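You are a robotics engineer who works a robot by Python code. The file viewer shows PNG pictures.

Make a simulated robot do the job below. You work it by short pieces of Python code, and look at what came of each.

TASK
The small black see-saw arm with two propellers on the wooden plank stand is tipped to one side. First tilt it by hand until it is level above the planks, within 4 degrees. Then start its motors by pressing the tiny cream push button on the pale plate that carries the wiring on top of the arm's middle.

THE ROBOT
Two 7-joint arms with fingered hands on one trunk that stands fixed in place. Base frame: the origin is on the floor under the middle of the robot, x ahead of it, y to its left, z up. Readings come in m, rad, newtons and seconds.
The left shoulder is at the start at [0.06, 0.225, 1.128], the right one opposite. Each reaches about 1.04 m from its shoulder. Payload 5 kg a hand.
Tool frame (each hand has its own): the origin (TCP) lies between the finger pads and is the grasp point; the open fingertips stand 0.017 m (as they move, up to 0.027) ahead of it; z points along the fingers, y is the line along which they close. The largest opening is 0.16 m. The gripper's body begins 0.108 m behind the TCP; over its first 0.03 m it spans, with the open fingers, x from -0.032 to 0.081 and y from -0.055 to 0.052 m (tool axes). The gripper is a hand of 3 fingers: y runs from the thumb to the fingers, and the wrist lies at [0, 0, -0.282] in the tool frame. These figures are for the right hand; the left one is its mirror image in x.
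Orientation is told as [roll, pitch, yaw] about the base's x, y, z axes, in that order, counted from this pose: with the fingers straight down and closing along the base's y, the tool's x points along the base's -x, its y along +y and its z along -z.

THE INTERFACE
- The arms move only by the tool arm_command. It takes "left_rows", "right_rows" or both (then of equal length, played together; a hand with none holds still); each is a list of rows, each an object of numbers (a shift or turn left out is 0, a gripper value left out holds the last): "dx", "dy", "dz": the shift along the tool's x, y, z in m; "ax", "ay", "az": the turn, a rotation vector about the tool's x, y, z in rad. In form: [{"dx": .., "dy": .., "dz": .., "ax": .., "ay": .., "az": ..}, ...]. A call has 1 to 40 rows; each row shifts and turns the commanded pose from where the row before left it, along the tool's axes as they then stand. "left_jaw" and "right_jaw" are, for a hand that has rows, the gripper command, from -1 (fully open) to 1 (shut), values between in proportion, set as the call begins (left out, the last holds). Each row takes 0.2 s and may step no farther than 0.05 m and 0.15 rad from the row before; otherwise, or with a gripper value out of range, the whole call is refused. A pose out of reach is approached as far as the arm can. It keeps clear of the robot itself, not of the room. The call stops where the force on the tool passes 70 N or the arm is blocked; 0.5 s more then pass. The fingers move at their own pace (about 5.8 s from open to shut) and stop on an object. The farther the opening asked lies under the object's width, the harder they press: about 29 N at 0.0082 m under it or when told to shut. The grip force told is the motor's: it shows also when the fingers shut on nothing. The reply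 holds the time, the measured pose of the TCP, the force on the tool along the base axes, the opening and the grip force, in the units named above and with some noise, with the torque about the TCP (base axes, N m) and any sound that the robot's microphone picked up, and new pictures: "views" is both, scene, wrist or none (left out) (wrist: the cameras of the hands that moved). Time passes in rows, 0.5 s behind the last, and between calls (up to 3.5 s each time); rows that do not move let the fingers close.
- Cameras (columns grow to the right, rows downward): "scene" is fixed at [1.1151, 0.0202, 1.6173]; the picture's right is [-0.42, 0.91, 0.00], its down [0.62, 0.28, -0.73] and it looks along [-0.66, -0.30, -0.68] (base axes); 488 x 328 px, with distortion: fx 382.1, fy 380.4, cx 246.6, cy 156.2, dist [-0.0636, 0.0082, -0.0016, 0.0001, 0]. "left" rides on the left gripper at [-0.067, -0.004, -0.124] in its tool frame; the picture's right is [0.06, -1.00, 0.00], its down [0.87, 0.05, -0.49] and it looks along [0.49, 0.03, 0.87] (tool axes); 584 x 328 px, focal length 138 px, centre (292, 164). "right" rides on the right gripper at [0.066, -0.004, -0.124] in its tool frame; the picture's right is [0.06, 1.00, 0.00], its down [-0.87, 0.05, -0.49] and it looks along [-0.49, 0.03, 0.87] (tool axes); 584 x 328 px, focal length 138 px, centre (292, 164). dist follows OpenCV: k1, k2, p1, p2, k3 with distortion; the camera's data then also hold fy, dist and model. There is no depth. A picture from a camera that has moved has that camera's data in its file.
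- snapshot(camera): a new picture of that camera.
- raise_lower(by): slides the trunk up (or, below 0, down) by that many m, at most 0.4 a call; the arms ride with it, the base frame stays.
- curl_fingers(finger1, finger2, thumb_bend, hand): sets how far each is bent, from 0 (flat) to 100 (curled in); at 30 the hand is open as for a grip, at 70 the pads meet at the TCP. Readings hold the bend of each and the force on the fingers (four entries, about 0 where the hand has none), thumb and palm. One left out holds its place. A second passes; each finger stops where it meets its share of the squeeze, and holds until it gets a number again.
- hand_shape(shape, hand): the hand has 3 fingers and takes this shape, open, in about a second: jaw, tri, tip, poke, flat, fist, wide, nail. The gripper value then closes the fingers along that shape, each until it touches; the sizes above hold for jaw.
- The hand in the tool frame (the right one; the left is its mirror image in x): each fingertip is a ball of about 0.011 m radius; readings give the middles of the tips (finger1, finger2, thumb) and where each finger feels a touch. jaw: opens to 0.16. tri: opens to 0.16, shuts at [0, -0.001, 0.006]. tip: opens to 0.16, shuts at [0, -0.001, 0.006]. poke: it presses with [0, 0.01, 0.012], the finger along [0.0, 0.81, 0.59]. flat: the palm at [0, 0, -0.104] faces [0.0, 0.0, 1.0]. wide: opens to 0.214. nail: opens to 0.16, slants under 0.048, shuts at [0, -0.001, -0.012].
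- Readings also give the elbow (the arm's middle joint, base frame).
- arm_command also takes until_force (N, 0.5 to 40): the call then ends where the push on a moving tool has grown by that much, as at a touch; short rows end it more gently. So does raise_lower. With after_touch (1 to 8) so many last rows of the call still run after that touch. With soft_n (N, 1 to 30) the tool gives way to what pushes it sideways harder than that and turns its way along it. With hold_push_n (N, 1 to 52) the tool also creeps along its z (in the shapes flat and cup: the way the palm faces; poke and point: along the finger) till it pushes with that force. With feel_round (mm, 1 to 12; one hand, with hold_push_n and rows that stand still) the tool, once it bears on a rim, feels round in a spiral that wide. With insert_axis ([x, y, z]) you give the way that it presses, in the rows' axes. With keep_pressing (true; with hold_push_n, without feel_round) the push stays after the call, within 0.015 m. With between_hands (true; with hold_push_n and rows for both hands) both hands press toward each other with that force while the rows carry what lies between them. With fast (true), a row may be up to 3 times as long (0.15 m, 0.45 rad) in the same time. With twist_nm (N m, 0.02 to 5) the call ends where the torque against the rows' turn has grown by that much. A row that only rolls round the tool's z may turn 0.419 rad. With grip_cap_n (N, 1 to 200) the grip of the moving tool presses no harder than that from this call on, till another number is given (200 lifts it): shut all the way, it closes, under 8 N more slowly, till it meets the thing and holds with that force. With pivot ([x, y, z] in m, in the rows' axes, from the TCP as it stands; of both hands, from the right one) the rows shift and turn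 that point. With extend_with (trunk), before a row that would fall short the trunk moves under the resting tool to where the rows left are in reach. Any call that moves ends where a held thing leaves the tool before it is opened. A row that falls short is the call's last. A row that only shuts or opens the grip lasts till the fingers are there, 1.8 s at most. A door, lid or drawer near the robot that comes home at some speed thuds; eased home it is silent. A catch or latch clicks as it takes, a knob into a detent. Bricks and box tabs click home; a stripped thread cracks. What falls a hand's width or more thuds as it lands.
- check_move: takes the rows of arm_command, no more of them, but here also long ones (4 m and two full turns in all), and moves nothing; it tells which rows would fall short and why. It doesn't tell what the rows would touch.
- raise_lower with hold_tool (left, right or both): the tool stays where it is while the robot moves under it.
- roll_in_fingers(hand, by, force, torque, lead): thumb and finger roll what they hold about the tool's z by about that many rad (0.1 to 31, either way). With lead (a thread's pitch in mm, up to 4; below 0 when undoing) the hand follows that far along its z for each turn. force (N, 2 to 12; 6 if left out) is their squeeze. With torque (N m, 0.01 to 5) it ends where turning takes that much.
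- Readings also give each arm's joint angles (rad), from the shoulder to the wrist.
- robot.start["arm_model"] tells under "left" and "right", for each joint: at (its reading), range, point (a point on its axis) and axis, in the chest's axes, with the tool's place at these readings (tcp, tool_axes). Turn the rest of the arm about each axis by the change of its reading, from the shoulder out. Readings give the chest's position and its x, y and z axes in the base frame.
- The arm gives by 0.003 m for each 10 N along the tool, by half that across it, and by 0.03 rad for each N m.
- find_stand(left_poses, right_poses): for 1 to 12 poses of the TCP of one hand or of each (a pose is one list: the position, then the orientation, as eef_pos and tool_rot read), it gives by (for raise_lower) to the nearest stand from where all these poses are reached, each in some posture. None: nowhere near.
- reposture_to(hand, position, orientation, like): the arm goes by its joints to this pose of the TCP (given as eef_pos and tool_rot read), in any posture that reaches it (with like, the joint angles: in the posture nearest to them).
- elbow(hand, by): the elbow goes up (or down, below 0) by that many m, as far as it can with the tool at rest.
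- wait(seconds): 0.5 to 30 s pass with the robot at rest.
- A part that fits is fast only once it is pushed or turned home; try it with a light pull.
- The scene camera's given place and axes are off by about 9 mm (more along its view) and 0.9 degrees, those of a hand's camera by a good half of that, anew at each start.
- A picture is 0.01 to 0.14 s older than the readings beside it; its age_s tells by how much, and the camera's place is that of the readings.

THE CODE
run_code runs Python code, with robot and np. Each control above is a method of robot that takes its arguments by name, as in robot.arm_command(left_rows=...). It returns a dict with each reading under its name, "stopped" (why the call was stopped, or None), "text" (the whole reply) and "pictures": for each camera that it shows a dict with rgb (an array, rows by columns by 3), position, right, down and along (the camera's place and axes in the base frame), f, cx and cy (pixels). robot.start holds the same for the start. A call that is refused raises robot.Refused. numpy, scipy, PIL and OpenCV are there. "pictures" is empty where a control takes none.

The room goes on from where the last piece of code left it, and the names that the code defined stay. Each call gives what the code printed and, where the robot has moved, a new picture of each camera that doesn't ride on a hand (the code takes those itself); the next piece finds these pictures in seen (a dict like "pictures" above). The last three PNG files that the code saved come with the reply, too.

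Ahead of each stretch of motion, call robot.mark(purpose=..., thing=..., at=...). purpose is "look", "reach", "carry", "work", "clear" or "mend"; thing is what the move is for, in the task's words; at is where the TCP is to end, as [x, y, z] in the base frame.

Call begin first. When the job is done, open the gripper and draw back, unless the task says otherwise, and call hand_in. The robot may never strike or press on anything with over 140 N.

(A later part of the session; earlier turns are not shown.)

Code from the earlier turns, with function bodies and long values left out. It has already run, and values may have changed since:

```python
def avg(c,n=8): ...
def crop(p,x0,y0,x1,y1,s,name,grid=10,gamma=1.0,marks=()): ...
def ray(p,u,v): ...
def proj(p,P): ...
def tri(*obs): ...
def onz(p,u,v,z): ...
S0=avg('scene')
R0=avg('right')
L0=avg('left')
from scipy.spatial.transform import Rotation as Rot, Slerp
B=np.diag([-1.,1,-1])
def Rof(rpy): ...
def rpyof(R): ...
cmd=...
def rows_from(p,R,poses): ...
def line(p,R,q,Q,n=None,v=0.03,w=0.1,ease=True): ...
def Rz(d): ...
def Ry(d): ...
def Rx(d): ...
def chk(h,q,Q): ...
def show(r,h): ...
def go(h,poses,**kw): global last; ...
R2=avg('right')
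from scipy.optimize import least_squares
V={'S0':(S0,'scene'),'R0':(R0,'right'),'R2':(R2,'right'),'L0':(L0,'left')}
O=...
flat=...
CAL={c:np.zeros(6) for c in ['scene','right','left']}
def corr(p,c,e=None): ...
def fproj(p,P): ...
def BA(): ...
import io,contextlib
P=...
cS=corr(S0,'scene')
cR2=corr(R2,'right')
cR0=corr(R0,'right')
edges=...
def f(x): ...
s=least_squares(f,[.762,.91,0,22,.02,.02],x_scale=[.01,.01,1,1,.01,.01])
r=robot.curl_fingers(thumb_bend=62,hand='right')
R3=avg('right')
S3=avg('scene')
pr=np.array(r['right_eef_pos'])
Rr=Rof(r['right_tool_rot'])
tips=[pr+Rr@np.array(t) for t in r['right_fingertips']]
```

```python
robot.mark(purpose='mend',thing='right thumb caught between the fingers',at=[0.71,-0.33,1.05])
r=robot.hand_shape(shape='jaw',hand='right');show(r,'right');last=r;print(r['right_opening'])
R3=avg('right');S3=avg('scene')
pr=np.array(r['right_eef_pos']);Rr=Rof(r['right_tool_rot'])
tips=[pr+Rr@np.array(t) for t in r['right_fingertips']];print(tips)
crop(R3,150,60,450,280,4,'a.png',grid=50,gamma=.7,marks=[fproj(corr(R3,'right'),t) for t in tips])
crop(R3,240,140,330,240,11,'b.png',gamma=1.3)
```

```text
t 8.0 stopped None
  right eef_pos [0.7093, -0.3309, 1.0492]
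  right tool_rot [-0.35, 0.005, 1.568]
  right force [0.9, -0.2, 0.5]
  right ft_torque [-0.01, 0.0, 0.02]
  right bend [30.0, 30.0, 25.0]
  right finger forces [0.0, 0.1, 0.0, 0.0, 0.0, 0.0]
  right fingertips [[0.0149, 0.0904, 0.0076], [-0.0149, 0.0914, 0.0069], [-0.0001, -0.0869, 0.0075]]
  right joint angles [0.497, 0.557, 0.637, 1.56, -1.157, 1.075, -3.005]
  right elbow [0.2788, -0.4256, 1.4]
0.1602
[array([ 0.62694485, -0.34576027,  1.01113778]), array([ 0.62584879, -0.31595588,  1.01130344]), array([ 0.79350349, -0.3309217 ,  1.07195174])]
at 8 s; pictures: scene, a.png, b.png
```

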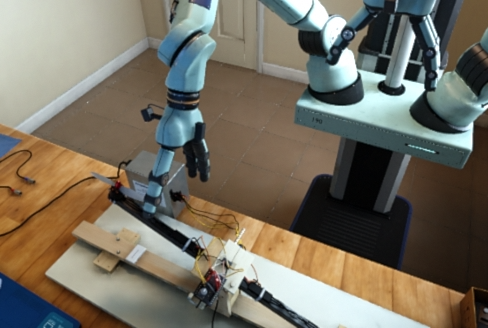

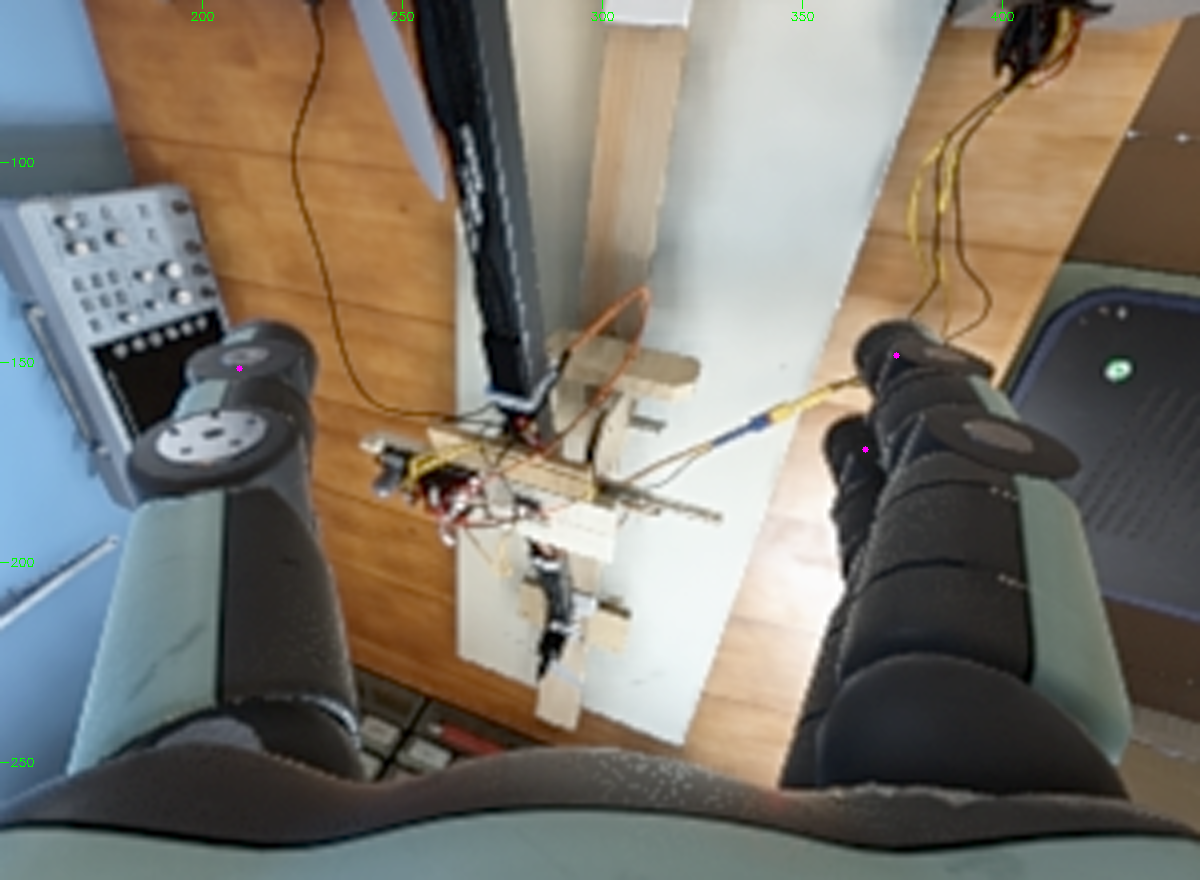

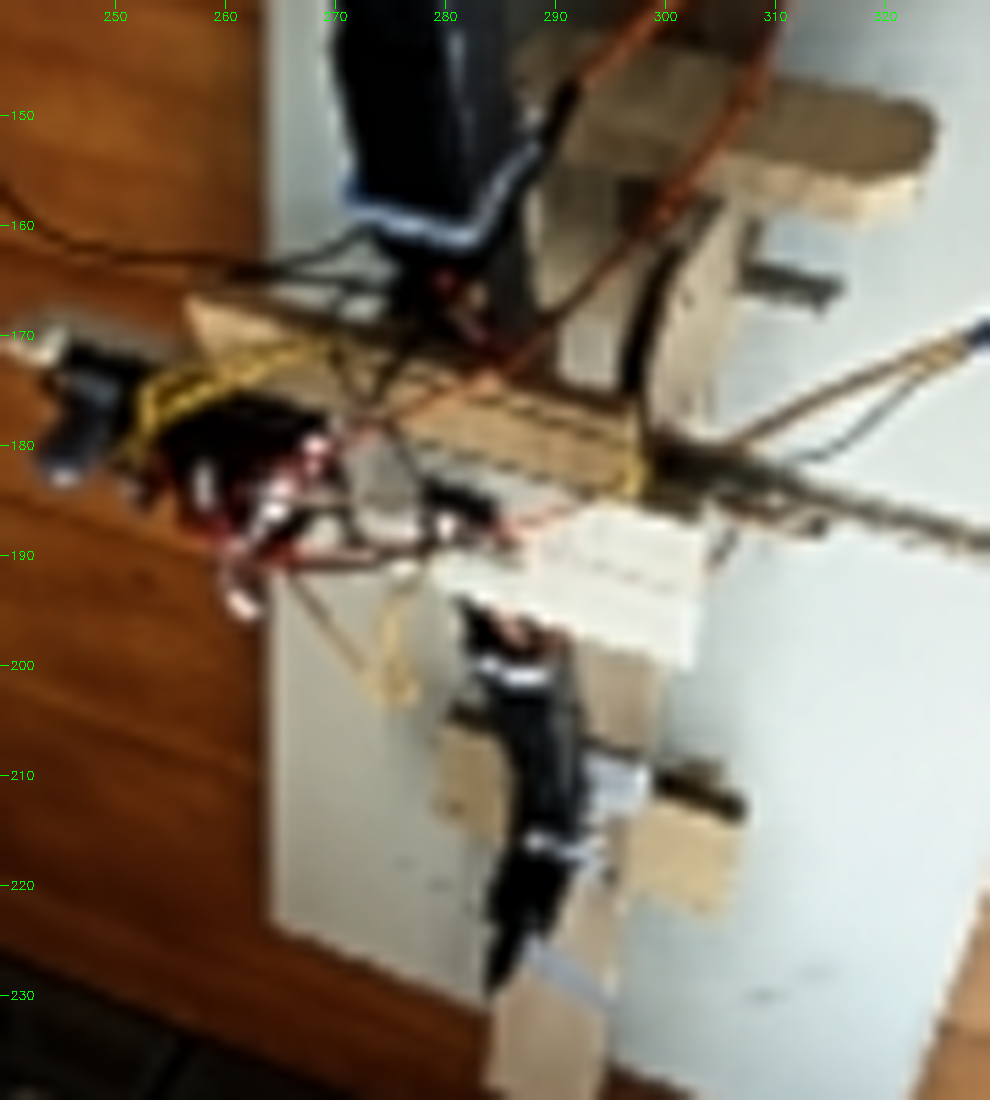

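```python
V['R3']=(R3,'right')
O['rod']=dict(S0=(244,228),R3=(329.3,189))
O['knob']=dict(S0=(203,291),R3=(245.5,182),R0=(325.5,228.5))
O['cream']=dict(S0=(190,295),R3=(242.5,171.3),R0=(319.5,228))
O['pl1']['R3']=(302,184)
O['tieR']['R3']=(277,160.3)
with contextlib.redirect_stdout(io.StringIO()): P=BA()
print({k:P[k].round(4) for k in ['rod','knob','cream','pl1','pl2','pl3','tieR','tieL','spin']})
PIV=np.array([0.7657,-0.2,0.914]);YAW=-1.1
def beam(th): return Rz(YAW)@Rx(-th)
def gpose(th,s=0.142,h=0.003,tilt=8,yaw=90,roll=0):
    M=beam(th);return PIV+M@np.array([0,-s,h]),M@Rx(roll)@Ry(-tilt)@Rz(yaw)@B
for tilt in [0,8,15]:
  for roll in [-10,0,10]:
    ps=line(*cmd['right'],*gpose(21.6,h=.04,tilt=tilt,roll=roll),n=5)+[gpose(21.6,tilt=tilt,roll=roll)]+[gpose(t,tilt=tilt,roll=roll) for t in [16,11,5,0,-2]]
    print(tilt,roll,robot.check_move(right_rows=rows_from(*cmd['right'],ps))['text'].split('\n')[0])
```

```text
{'rod': array([ 0.6561, -0.2029,  0.9137]), 'knob': array([ 0.8462, -0.1953,  0.9588]), 'cream': array([ 0.8594, -0.2166,  0.9487]), 'pl1': array([ 0.7113, -0.2138,  0.9364]), 'pl2': array([ 0.7131, -0.1506,  0.9164]), 'pl3': array([ 0.8087, -0.1519,  0.918 ]), 'tieR': array([ 0.7666, -0.2756,  0.961 ]), 'tieL': array([ 0.7676, -0.1068,  0.8892]), 'spin': array([ 0.7613, -0.43  ,  1.0634])}
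0 -10 right hand would fall short: row 3, 4, 5, 6, 7, 8, 9, 10, 11 (row 3: joint 7 at its end (1 is at the shoulder); short by 0.021 m and 0.192 rad; another posture of the arm reaches the last pose; with extend_with the robot looks for a place from which the rows are in reach)
0 0 right hand would fall short: row 2, 3, 4, 5, 6, 7, 8, 9, 10, 11 (row 2: joint 7 at its end (1 is at the shoulder); short by 0.006 m and 0.035 rad; another posture of the arm reaches the last pose; with extend_with the robot looks for a place from which the rows are in reach)
0 10 right hand would fall short: row 2, 3, 4, 5, 7, 8, 9, 10, 11 (row 2: joint 7 at its end (1 is at the shoulder); short by 0.011 m and 0.052 rad; another posture of the arm reaches the last pose; with extend_with the robot looks for a place from which the rows are in reach)
8 -10 right hand would fall short: row 4, 5, 7, 8, 9, 10, 11 (row 4: joint 7 at its end (1 is at the shoulder); short by 0.009 m and 0.07 rad; another posture of the arm reaches the last pose; with extend_with the robot looks for a place from which the rows are in reach)
8 0 right hand would fall short: row 3, 4, 5, 8, 9, 10 (row 3: joint 7 at its end (1 is at the shoulder); short by 0.007 m and 0.035 rad; another posture of the arm reaches the last pose; with extend_with the robot looks for a place from which the rows are in reach)
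8 10 right hand would fall short: row 3, 4, 5, 8, 10 (row 3: joint 7 at its end (1 is at the shoulder); short by 0.019 m and 0.07 rad; another posture of the arm reaches the last pose; with extend_with the robot looks for a place from which the rows are in reach)
15 -10 every row is in reach
15 0 every row is in reach
15 10 right hand would fall short: row 9, 10, 11 (row 9: joint 7 at its end (1 is at the shoulder); short by 0.012 m and 0.087 rad; another posture of the arm reaches the last pose; with extend_with the robot looks for a place from which the rows are in reach)
at 8 s; pictures: scene
```

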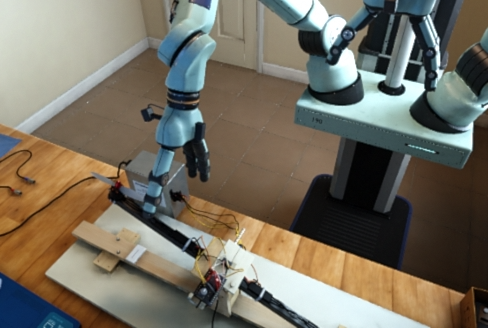

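```python
PIV=np.array([0.766,-0.204,0.9155])
G=dict(s=0.138,tilt=16,yaw=87,roll=-5)
def bez(p,R,c,q,Q,n,rot_end=1.0):
    t=np.arange(1,n+1)/n;s=t*t*(3-2*t);a=Rot.from_matrix(R.T@Q).as_rotvec()
    tr=np.clip(t/rot_end,0,1);sr=tr*tr*(3-2*tr)
    return [((1-k)**2*p+2*k*(1-k)*np.array(c)+k*k*np.array(q),R@Rot.from_rotvec(a*j).as_matrix()) for k,j in zip(s,sr)]
q,Q=gpose(21.6,h=0.006,**G)
ps=bez(*cmd['right'],q-0.06*Q[:,2],q,Q,16,0.8)
print(robot.check_move(right_rows=rows_from(*cmd['right'],ps+[gpose(t,h=.006,**G) for t in [16,11,5,0,-2]]))['text'])
robot.mark(purpose='reach',thing='raised side of the see-saw arm',at=q.round(3).tolist())
r=go('right',ps,right_jaw=0.4,grip_cap_n=8);print(r['right_opening'],q)
R4=avg('right');S4=avg('scene')
pr=np.array(r['right_eef_pos']);Rr=Rof(r['right_tool_rot'])
tips=[pr+Rr@np.array(t) for t in r['right_fingertips']];print([(beam(21.6).T@(t-PIV)).round(4) for t in tips])
def beampts(th,ss=np.arange(-.25,.26,.025)): return [PIV+beam(th)@np.array([a*.00925,s,b*.00925]) for s in ss for a,b in [(1,1),(-1,1)]]
crop(R4,170,40,420,260,5,'a.png',grid=50,gamma=.6,marks=[fproj(corr(R4,'right'),t) for t in tips+beampts(21.6)])
crop(S4,90,150,260,310,6,'b.png',gamma=.7,marks=[fproj(corr(S4,'scene'),t) for t in tips])
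```

```text
every row is in reach
right fingertips at the last pose, as now bent (base frame): [[0.676, -0.353, 0.885], [0.679, -0.323, 0.884], [0.848, -0.348, 0.933]]
t 11.6 stopped None
  right eef_pos [0.7631, -0.3317, 0.9718]
  right tool_rot [-0.305, 0.446, 1.495]
  right force [-0.4, 1.3, -0.2]
  right ft_torque [0.0, -0.01, -0.05]
  right bend [58.0, 58.0, 58.0]
  right finger forces [0.0, 0.0, 0.0, 0.0, 0.0, 0.0]
  right fingertips [[0.0145, 0.0344, 0.0064], [-0.0152, 0.0344, 0.0055], [-0.0002, -0.0354, 0.0045]]
  right joint angles [0.103, 0.831, 0.291, 1.377, -1.613, 1.306, -2.777]
  right elbow [0.3819, -0.3307, 1.3484]
  > right joints allow a turn about the tool's z of: [5.76, -0.175]
0.0483 [ 0.76357919 -0.33007717  0.97187985]
[array([-0.0324, -0.1534, -0.0094]), array([-0.0312, -0.1238, -0.0106]), array([ 0.0348, -0.1407,  0.0109])]
at 12 s; pictures: scene, a.png, b.png
```

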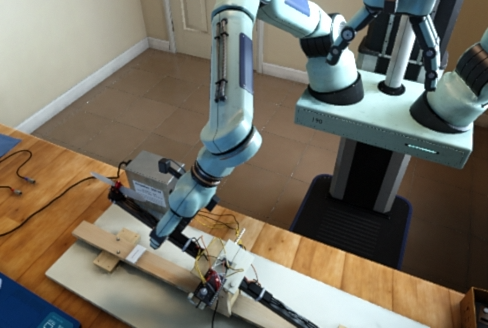

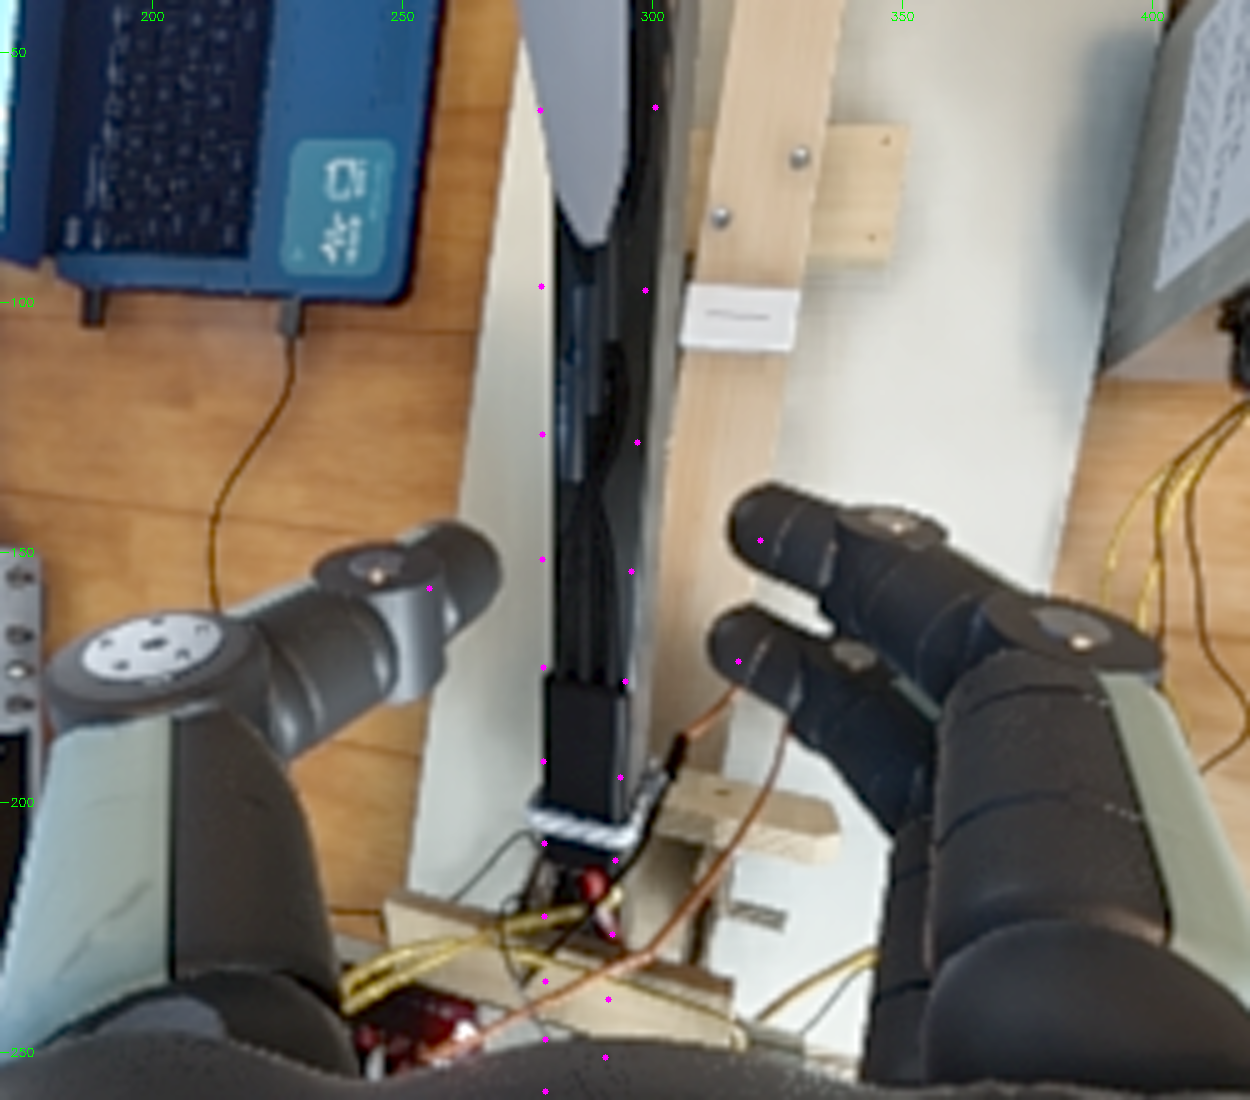

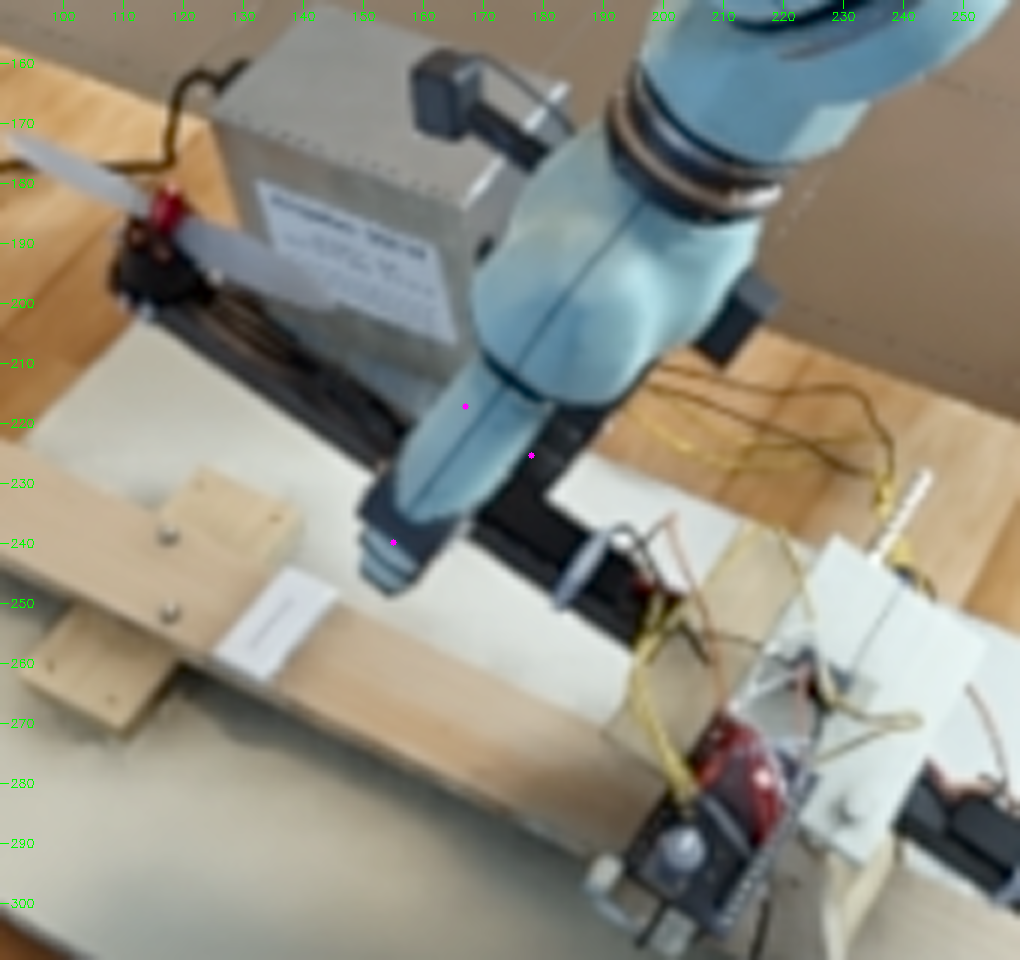

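```python
robot.mark(purpose='reach',thing='raised side of the see-saw arm',at=[0.762,-0.33,0.972])
p,Q=cmd['right'];q=p+np.array([-0.0012,0,0])
r=go('right',[(q,Q)]*9,right_jaw=1,grip_cap_n=8);print(r['right_opening'],r['right_finger_force'])
R5=avg('right');S5=avg('scene')
pr=np.array(r['right_eef_pos']);Rr=Rof(r['right_tool_rot'])
tips=[pr+Rr@np.array(t) for t in r['right_fingertips']];print([(beam(21.6).T@(t-PIV)).round(4) for t in tips])
crop(R5,170,40,420,260,5,'a.png',grid=50,gamma=.6,marks=[fproj(corr(R5,'right'),t) for t in tips+beampts(21.6)])
```

```text
t 13.8 stopped None
  right eef_pos [0.7621, -0.3314, 0.9701]
  right tool_rot [-0.305, 0.446, 1.495]
  right force [-0.4, -0.2, 0.6]
  right ft_torque [0.0, 0.03, 0.01]
  right bend [66.0, 66.0, 64.0]
  right finger forces [3.1, 3.3, 0.0, 0.0, 5.5, 0.0]
  right fingertips [[0.0147, 0.0178, 0.0056], [-0.0154, 0.0192, 0.0065], [0.0004, -0.0221, 0.0037]]
  right joint angles [0.103, 0.829, 0.291, 1.382, -1.613, 1.304, -2.772]
  right elbow [0.3794, -0.3295, 1.3488]
  > left_mean force: [0.03, -0.18, -0.18]
  > right_mean force: [0.08, 0.05, 0.15]
  > right_touch: [[0.0148, 0.0093, 0.0081], [-0.0152, 0.0102, 0.0052], [0.0, -0.0131, 0.0021]]
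  > right joints allow a turn about the tool's z of: [5.76, -0.175]
0.0198 8.2
[array([-0.0177, -0.1532, -0.0055]), array([-0.0173, -0.1232, -0.0088]), array([ 0.0208, -0.14  ,  0.0065])]
at 14 s; pictures: scene, a.png
```

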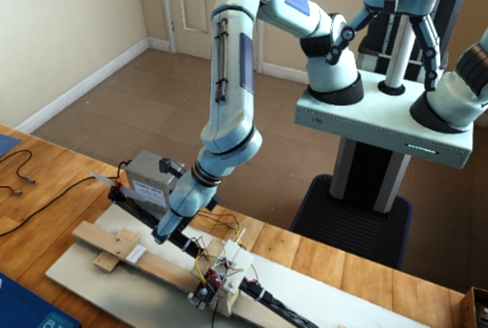

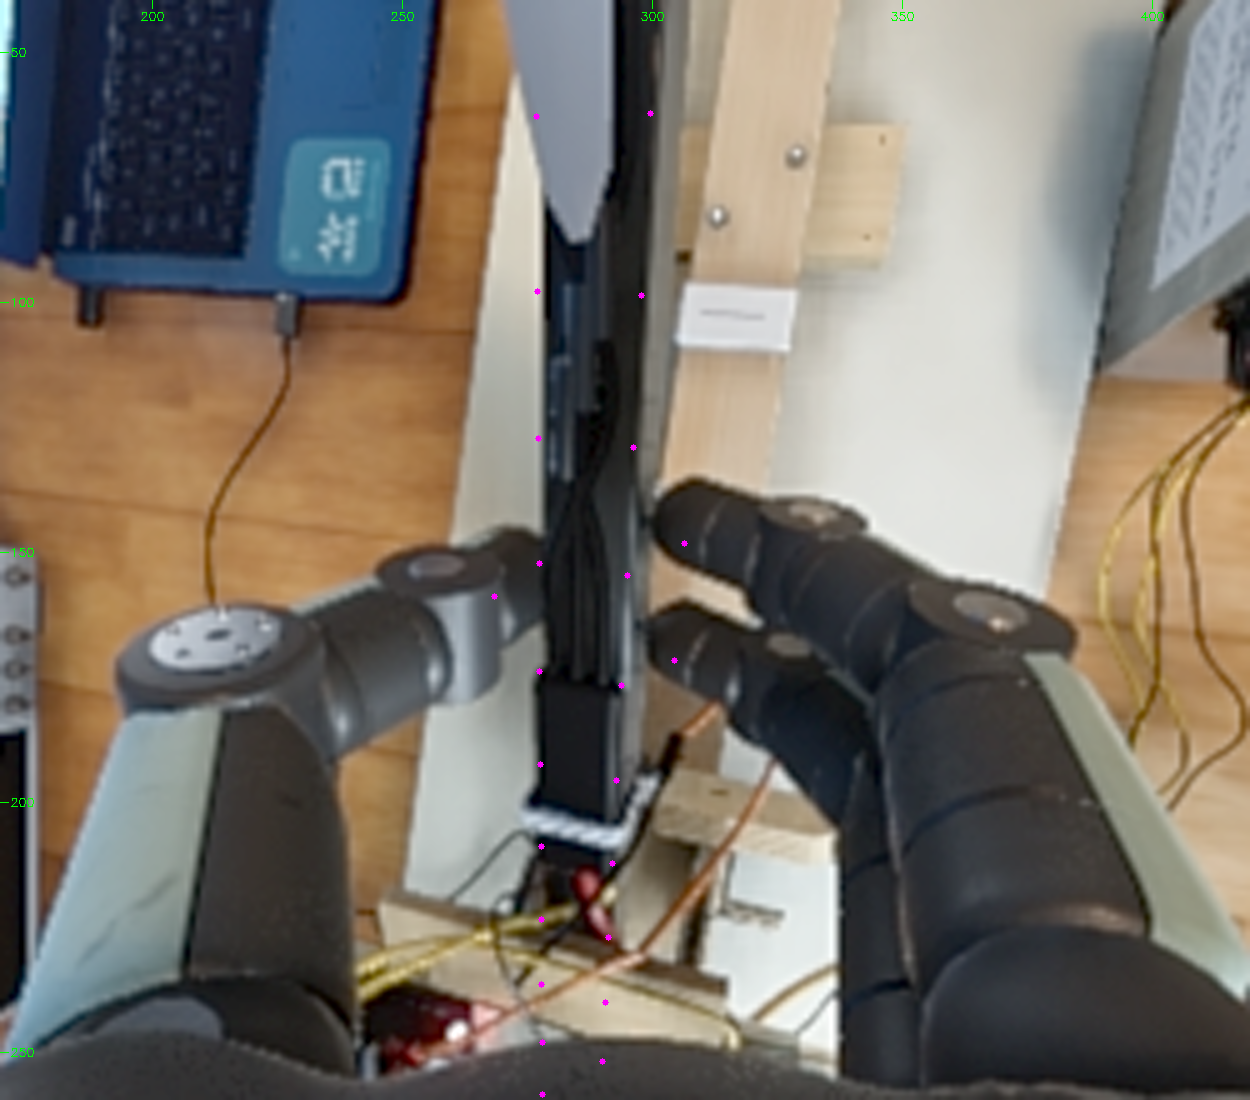

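```python
AX=Rz(YAW)[:,0]
def arc(deg,n):
    p,Q=cmd['right'];t=np.arange(1,n+1)/n;s=t*t*(3-2*t);out=[]
    for k in s:
        M=Rot.from_rotvec(AX*np.radians(deg*k)).as_matrix();out.append((PIV+M@(p-PIV),M@Q))
    return out
ps=arc(21.6,16);print(ps[-1][0])
robot.mark(purpose='work',thing='tilt the see-saw arm level',at=ps[-1][0].round(3).tolist())
r=go('right',ps+[ps[-1]]*2,until_force=10);print(r['right_opening'],r['right_finger_force'])
R6=avg('right');S6=avg('scene')
crop(R6,170,40,420,260,5,'a.png',grid=50,gamma=.6,marks=[fproj(corr(R6,'right'),t) for t in beampts(0)])
def rotp(p,deg): return PIV+Rot.from_rotvec(AX*np.radians(deg)).as_matrix()@(p-PIV)
crop(S6,60,180,340,328,6,'b.png',gamma=.7,marks=[fproj(corr(S6,'scene'),rotp(P[k],21.6)) for k in ['spin','propA','propB','tieR','tieL','pl1','pl2','pl3','knob']]+[O[k]['S0'] for k in ['screw1','screw2','rod']])
```

```text
[ 0.76215078 -0.34197295  0.92149152]
t 17.6 stopped None
  right eef_pos [0.7614, -0.3413, 0.9202]
  right tool_rot [-0.282, 0.075, 1.501]
  right force [-0.9, 2.5, 0.4]
  right ft_torque [-0.01, 0.0, 0.0]
  right bend [67.0, 66.0, 64.0]
  right finger forces [3.6, 3.6, 0.0, 0.0, 5.7, 0.0]
  right fingertips [[0.0147, 0.0178, 0.0056], [-0.0154, 0.0192, 0.0065], [0.0004, -0.0221, 0.0037]]
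  right joint angles [0.401, 0.85, 0.515, 1.37, -1.349, 1.079, -2.878]
  right elbow [0.3663, -0.4105, 1.3175]
  > left_mean force: [0.35, 0.22, 0.37]
  > right_mean force: [-1.32, 2.36, -0.1]
  > right_touch: [[0.0147, 0.0088, 0.0083], [-0.0144, 0.0099, 0.0061], [0.0002, -0.0131, 0.0021]]
  > right joints allow a turn about the tool's z of: [6.283, 0.0]
0.0191 8.1
at 18 s; pictures: scene, a.png, b.png
```

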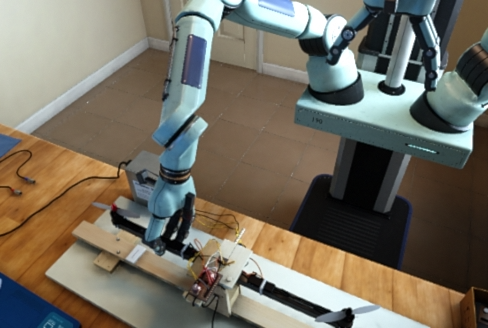

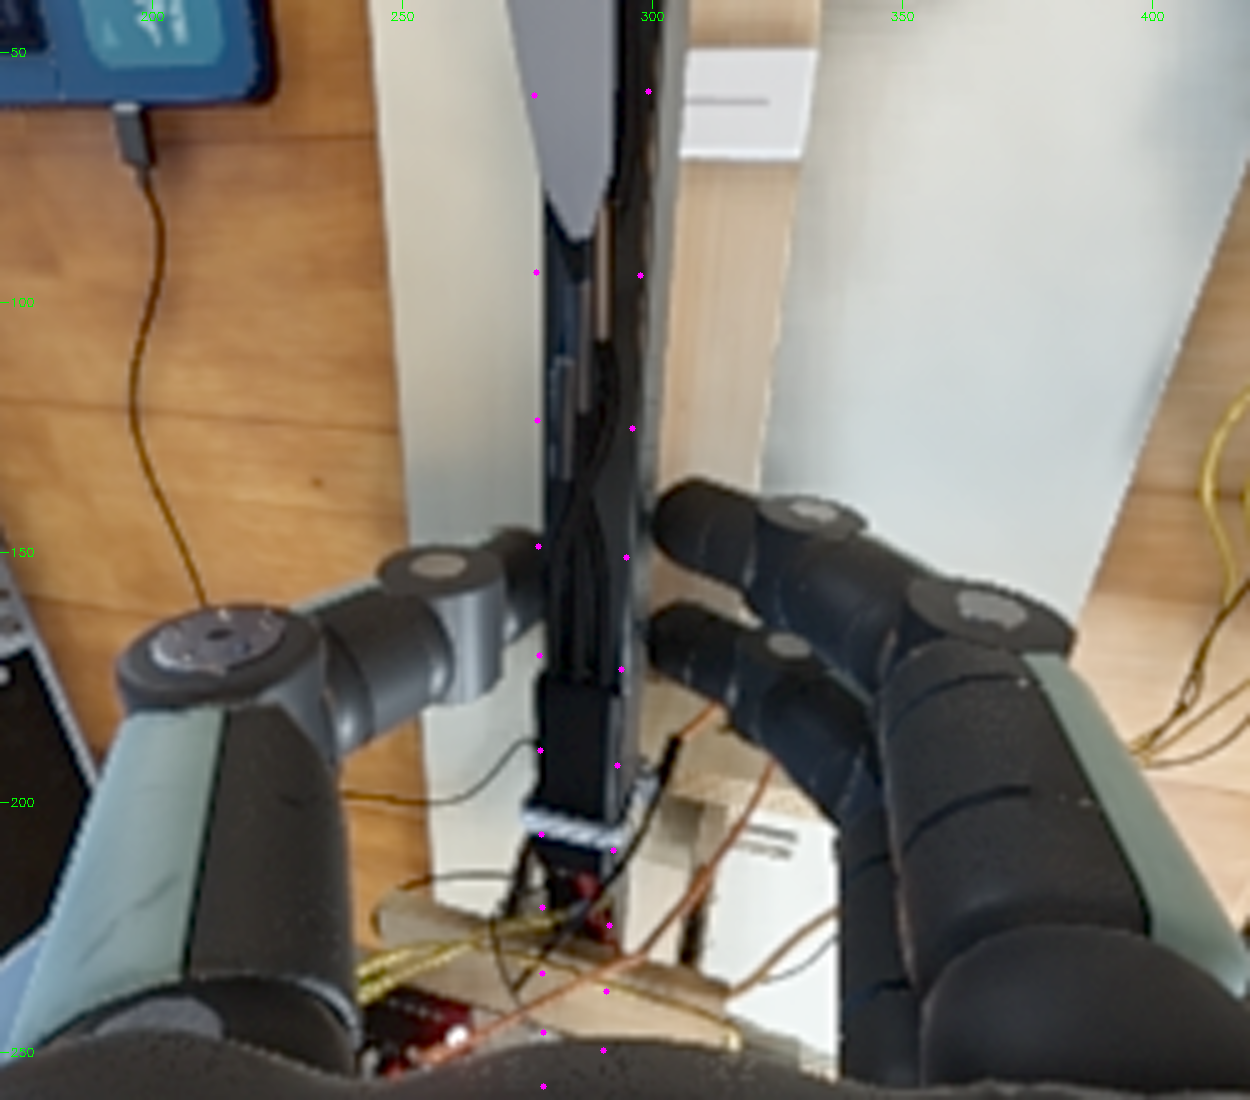

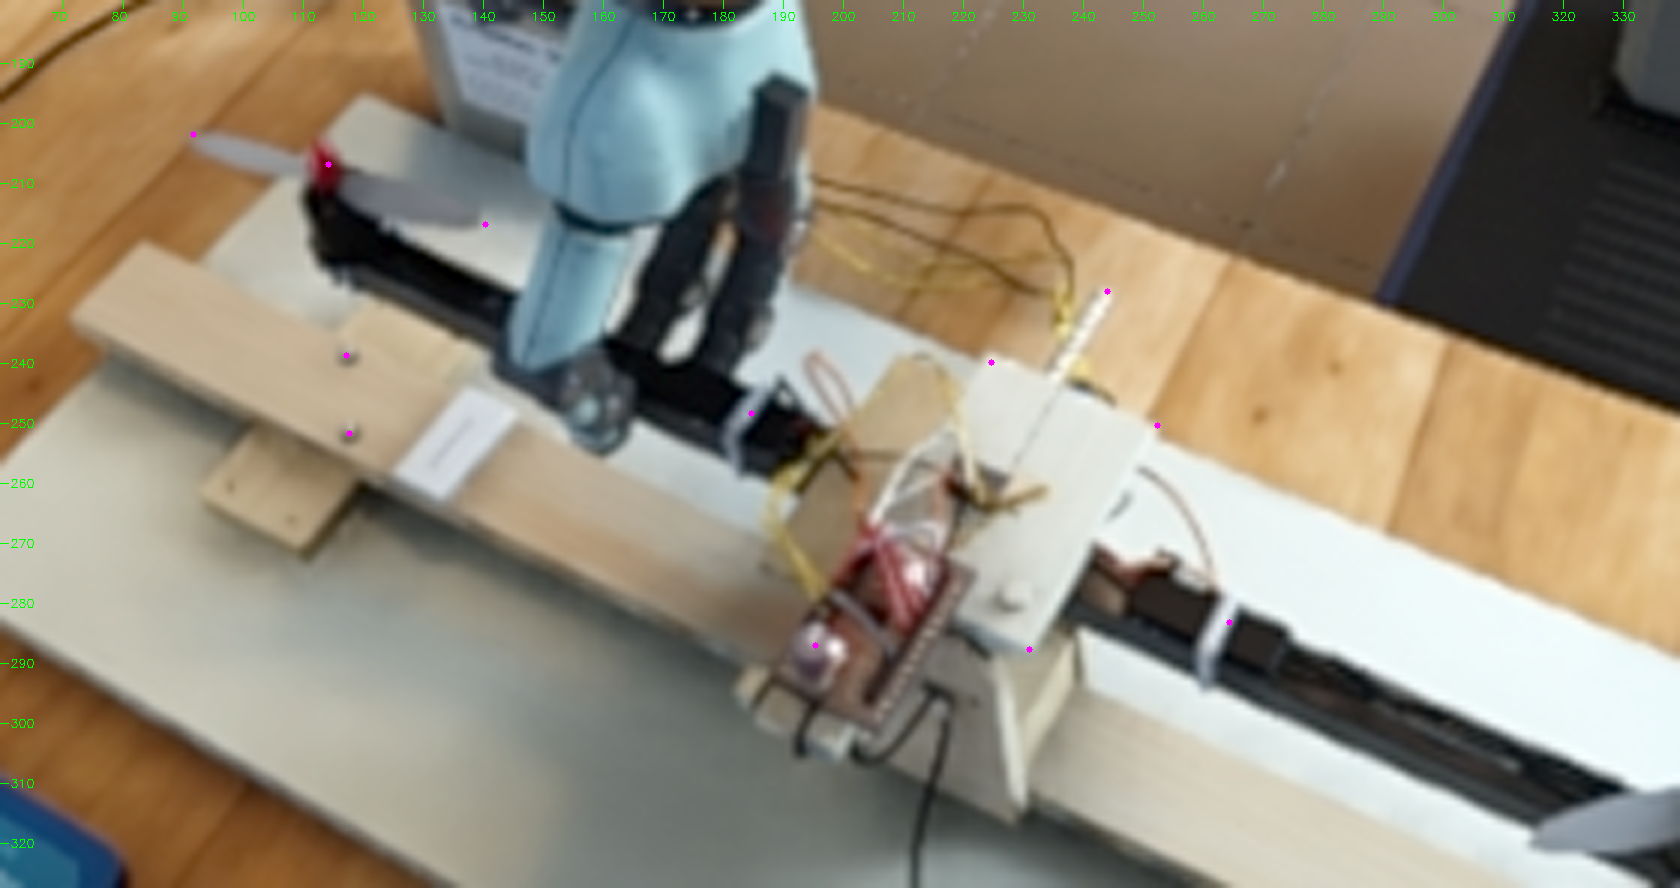

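```python
print({k:rotp(P[k],21.6).round(4) for k in ['spin','propA','propB','tieR','tieL','pl1','pl2','pl3','knob','cream']})
S6=avg('scene',16)
crop(S6,195,250,255,305,18,'a.png',gamma=1.2,grid=5)
crop(S6,230,265,390,328,9,'b.png',gamma=.6)
crop(S6,85,190,200,270,10,'c.png',gamma=.6)
```

```text
{'spin': array([ 0.7606, -0.4685,  0.9698]), 'propA': array([ 0.7672, -0.5299,  0.9628]), 'propB': array([ 0.7533, -0.4049,  0.9606]), 'tieR': array([ 0.7664, -0.2873,  0.9314]), 'tieL': array([ 0.7676, -0.104 ,  0.9268]), 'pl1': array([ 0.7111, -0.2207,  0.931 ]), 'pl2': array([ 0.713 , -0.1546,  0.9356]), 'pl3': array([ 0.8086, -0.1565,  0.9373]), 'knob': array([ 0.8459, -0.2119,  0.9595]), 'cream': array([ 0.8591, -0.2281,  0.9424])}
at 18 s; pictures: a.png, b.png, c.png
```

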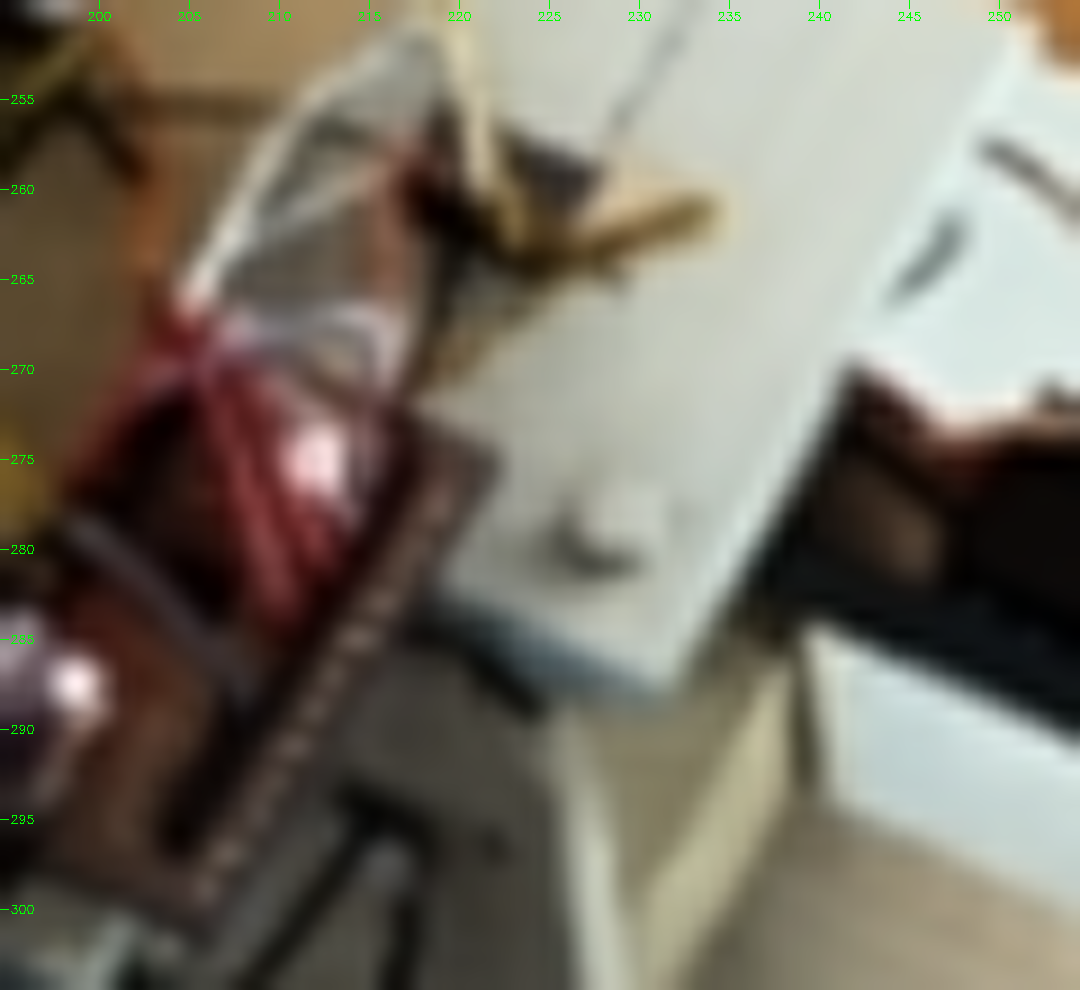

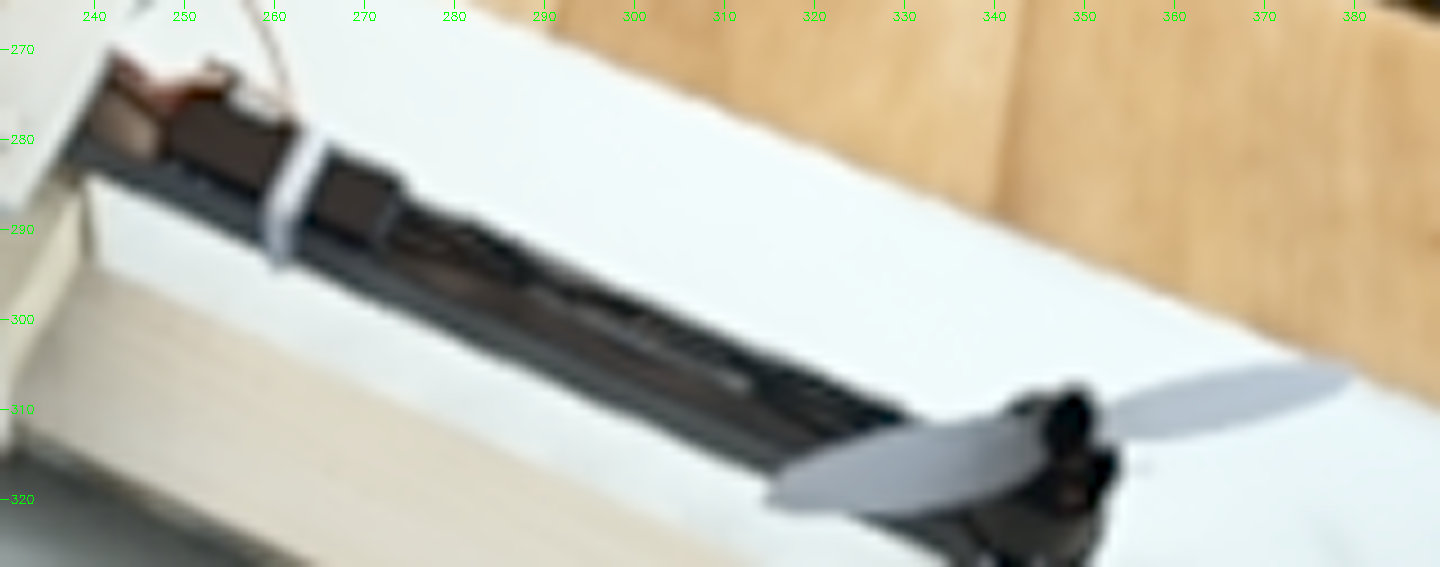

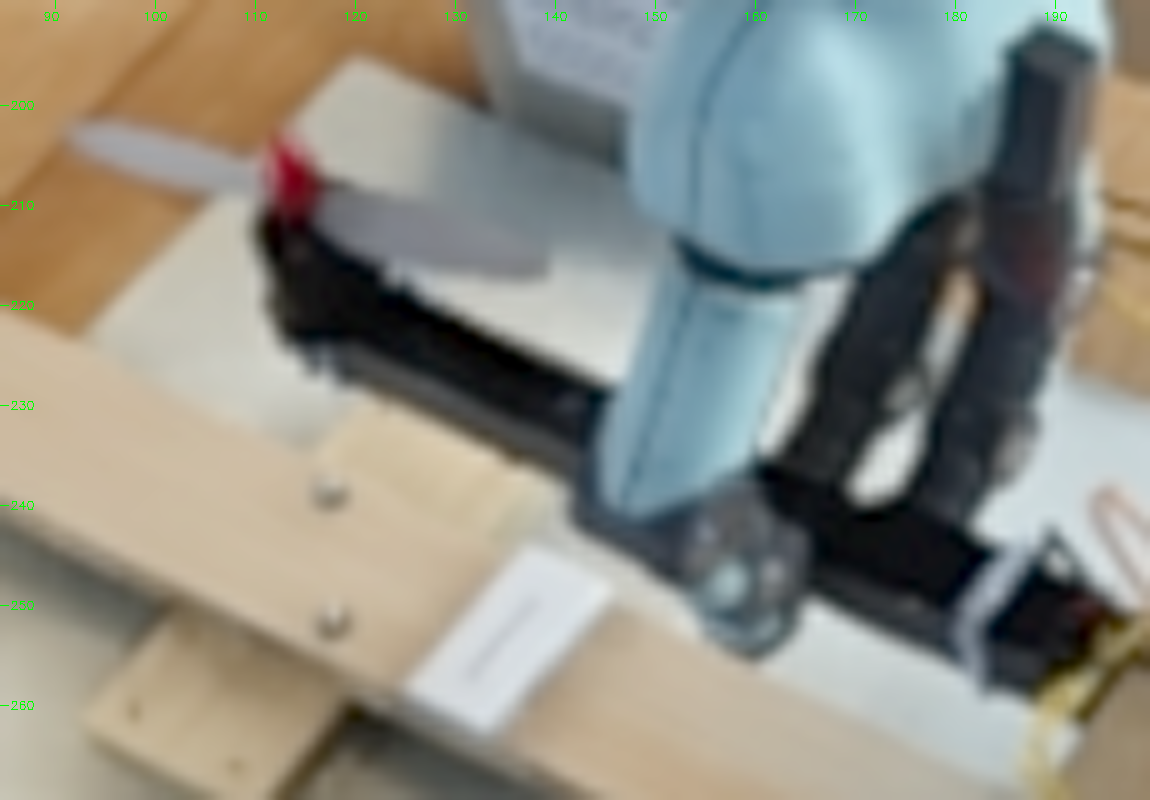

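```python
cS=corr(S6,'scene')
def onbeamplane(cam,uv,xo):
    o,d=ray(cam,*uv);t=(xo-(o-PIV)@AX)/(d@AX);return Rz(YAW).T@(o+t*d-PIV)
E=np.array([onbeamplane(cS,uv,.00925) for uv in [(121,228.5),(139,236.7),(166,249.5),(179,255.5),(240,283.5),(257,291.7),(280,302.3),(313,317.8),(335,327.5)]])
print('tilt',np.degrees(np.arctan(-np.polyfit(E[:,1],E[:,2],1)[0])),E.round(4))
print(onbeamplane(cS,(113.3,207.5),0),onbeamplane(cS,(348,311.5),0))
for z in [.937,.940,.943]: print(onz(cS,228.8,278,z), rotp(onz(cS,231.5,283.8,z-.013),21.6).round(4))
BTN=onz(cS,228.8,278,.941)
TH=np.array(last['left_fingertips'][2]);print(TH)
def lpose(tip,lean=44,yaw=-122):
    Q=Rz(yaw)@Rx(lean)@B;return np.array(tip)-Q@TH,Q
for lean in [35,40,45]:
    q,Q=lpose(BTN+[0,0,.011+.035],lean);q2,_=lpose(BTN+[0,0,.005],lean)
    ps=bez(*cmd['left'],q+[-.08,.07,.13],q,Q,28,.9)
    print(lean,q.round(3),Q[:,2].round(2),robot.check_move(left_rows=rows_from(*cmd['left'],ps+[(q2,Q)]))['text'])
```

```text
tilt 1.672682889320604 [[ 0.0093 -0.2562 -0.0089]
 [ 0.0093 -0.2044 -0.0085]
 [ 0.0092 -0.1312 -0.0106]
 [ 0.0092 -0.0973 -0.0111]
 [ 0.0093  0.0505 -0.0136]
 [ 0.0092  0.0889 -0.0164]
 [ 0.0093  0.1393 -0.0182]
 [ 0.0093  0.2088 -0.0225]
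 [ 0.0093  0.2532 -0.023 ]]
[-7.00572231e-17 -2.67856955e-01  5.08904037e-02] [6.31680469e-17 2.64352565e-01 3.89392263e-02]
[ 0.7916 -0.1701  0.937 ] [ 0.7944 -0.1692  0.9386]
[ 0.793  -0.1693  0.94  ] [ 0.7958 -0.1696  0.9417]
[ 0.7945 -0.1684  0.943 ] [ 0.7971 -0.17    0.9448]
[ 0.0005 -0.0919  0.0047]
35 [ 0.855 -0.208  1.044] [ 0.49 -0.3  -0.82] every row is in reach
left fingertips at the last pose, as now bent (base frame): [[0.914, -0.262, 1.051], [0.93, -0.236, 1.051], [0.795, -0.17, 0.946]]
40 [ 0.85  -0.205  1.05 ] [ 0.55 -0.34 -0.77] every row is in reach
left fingertips at the last pose, as now bent (base frame): [[0.906, -0.257, 1.063], [0.922, -0.231, 1.063], [0.795, -0.17, 0.946]]
45 [ 0.846 -0.202  1.055] [ 0.6  -0.37 -0.71] every row is in reach
left fingertips at the last pose, as now bent (base frame): [[0.897, -0.251, 1.075], [0.913, -0.226, 1.075], [0.795, -0.17, 0.946]]
at 18 s; pictures: scene
```

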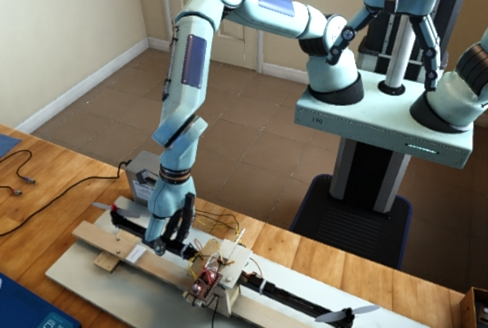

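```python
from scipy.ndimage import map_coordinates
def edge(p,a,b,n=12,w=2.5):
    a=np.array(a,float);b=np.array(b,float);u=(b-a)/np.linalg.norm(b-a);nn=np.array([-u[1],u[0]]);ts=np.arange(-w,w+.01,.1);out=[]
    im=p['rgb'].astype(float)
    for k in np.linspace(0,1,n):
        c=a+(b-a)*k;prof=0
        for j in [-1.5,-.5,.5,1.5]:
            xy=c+u*j+ts[:,None]*nn
            prof=prof+np.stack([map_coordinates(im[...,ch],[xy[:,1],xy[:,0]],order=3,mode='nearest') for ch in range(3)],1)
        g=np.linalg.norm(np.gradient(prof,axis=0),axis=1);out.append(c+nn*ts[g.argmax()])
    return np.array(out)
near=np.vstack([edge(S6,(86,221.5),(112,233),8),edge(S6,(165,258),(184,267),6),edge(S6,(246,296),(310,325.5),12)])
far=np.vstack([edge(S6,(75,234),(98,245.5),6),edge(S6,(138,264.5),(180,285.5),8),edge(S6,(236,313),(262,325.5),6)])
for e in (near,far):
    W=np.array([onz(cS,*uv,.787) for uv in e]);k=np.polyfit(W[:,1],W[:,0],1);print('plank yaw',-np.degrees(k[0]),np.polyval(k,-.204),((W[:,0]-np.polyval(k,W[:,1]))*1000).round(1))
def beamtilt(S,yaw):
    be=np.vstack([edge(S,(121,228.5),(138,236.3),5,4),edge(S,(168,250.5),(178,255),3),edge(S,(243,285),(256,291.2),4),edge(S,(265,295.5),(309,316),8,4)])
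    ax=Rz(yaw)[:,0];E=[]
    for uv in be:
        o,d=ray(cS,*uv);t=(.00925-(o-PIV)@ax)/(d@ax);E.append(Rz(yaw).T@(o+t*d-PIV))
    E=np.array(E);k=np.polyfit(E[:,1],E[:,2],1)
    return np.degrees(-k[0]).round(2),((E[:,2]-np.polyval(k,E[:,1]))*1000).std().round(2),be
for y in [-1.5,-1.1,-.5,0]: print(y,beamtilt(S6,y)[:2])
crop(S6,60,180,340,328,6,'b.png',marks=list(near)+list(far)+list(beamtilt(S6,0)[2]))
```

```text
plank yaw -1.382053829366623 0.7439425076658719 [-0.2 -0.3 -1.  -0.3 -0.1  1.   0.3  0.2  0.3 -0.3  0.   0.8  0.6 -0.1
 -0.3  0.  -0.4  0.3  0.2  0.2 -0.3 -0.1 -0.1 -0.  -0.1 -0.2]
plank yaw -1.3865028738809788 0.79107544731214 [-0.3 -0.2  0.  -0.3 -0.   0.2 -0.4 -0.2 -0.1  0.  -0.2 -0.5  0.1  3.5
 -0.4 -0.1 -0.3 -0.3 -0.2 -0.3]
-1.5 (np.float64(0.46), np.float64(0.46))
-1.1 (np.float64(1.32), np.float64(0.46))
-0.5 (np.float64(2.59), np.float64(0.46))
0 (np.float64(3.66), np.float64(0.46))
at 18 s; pictures: b.png
```

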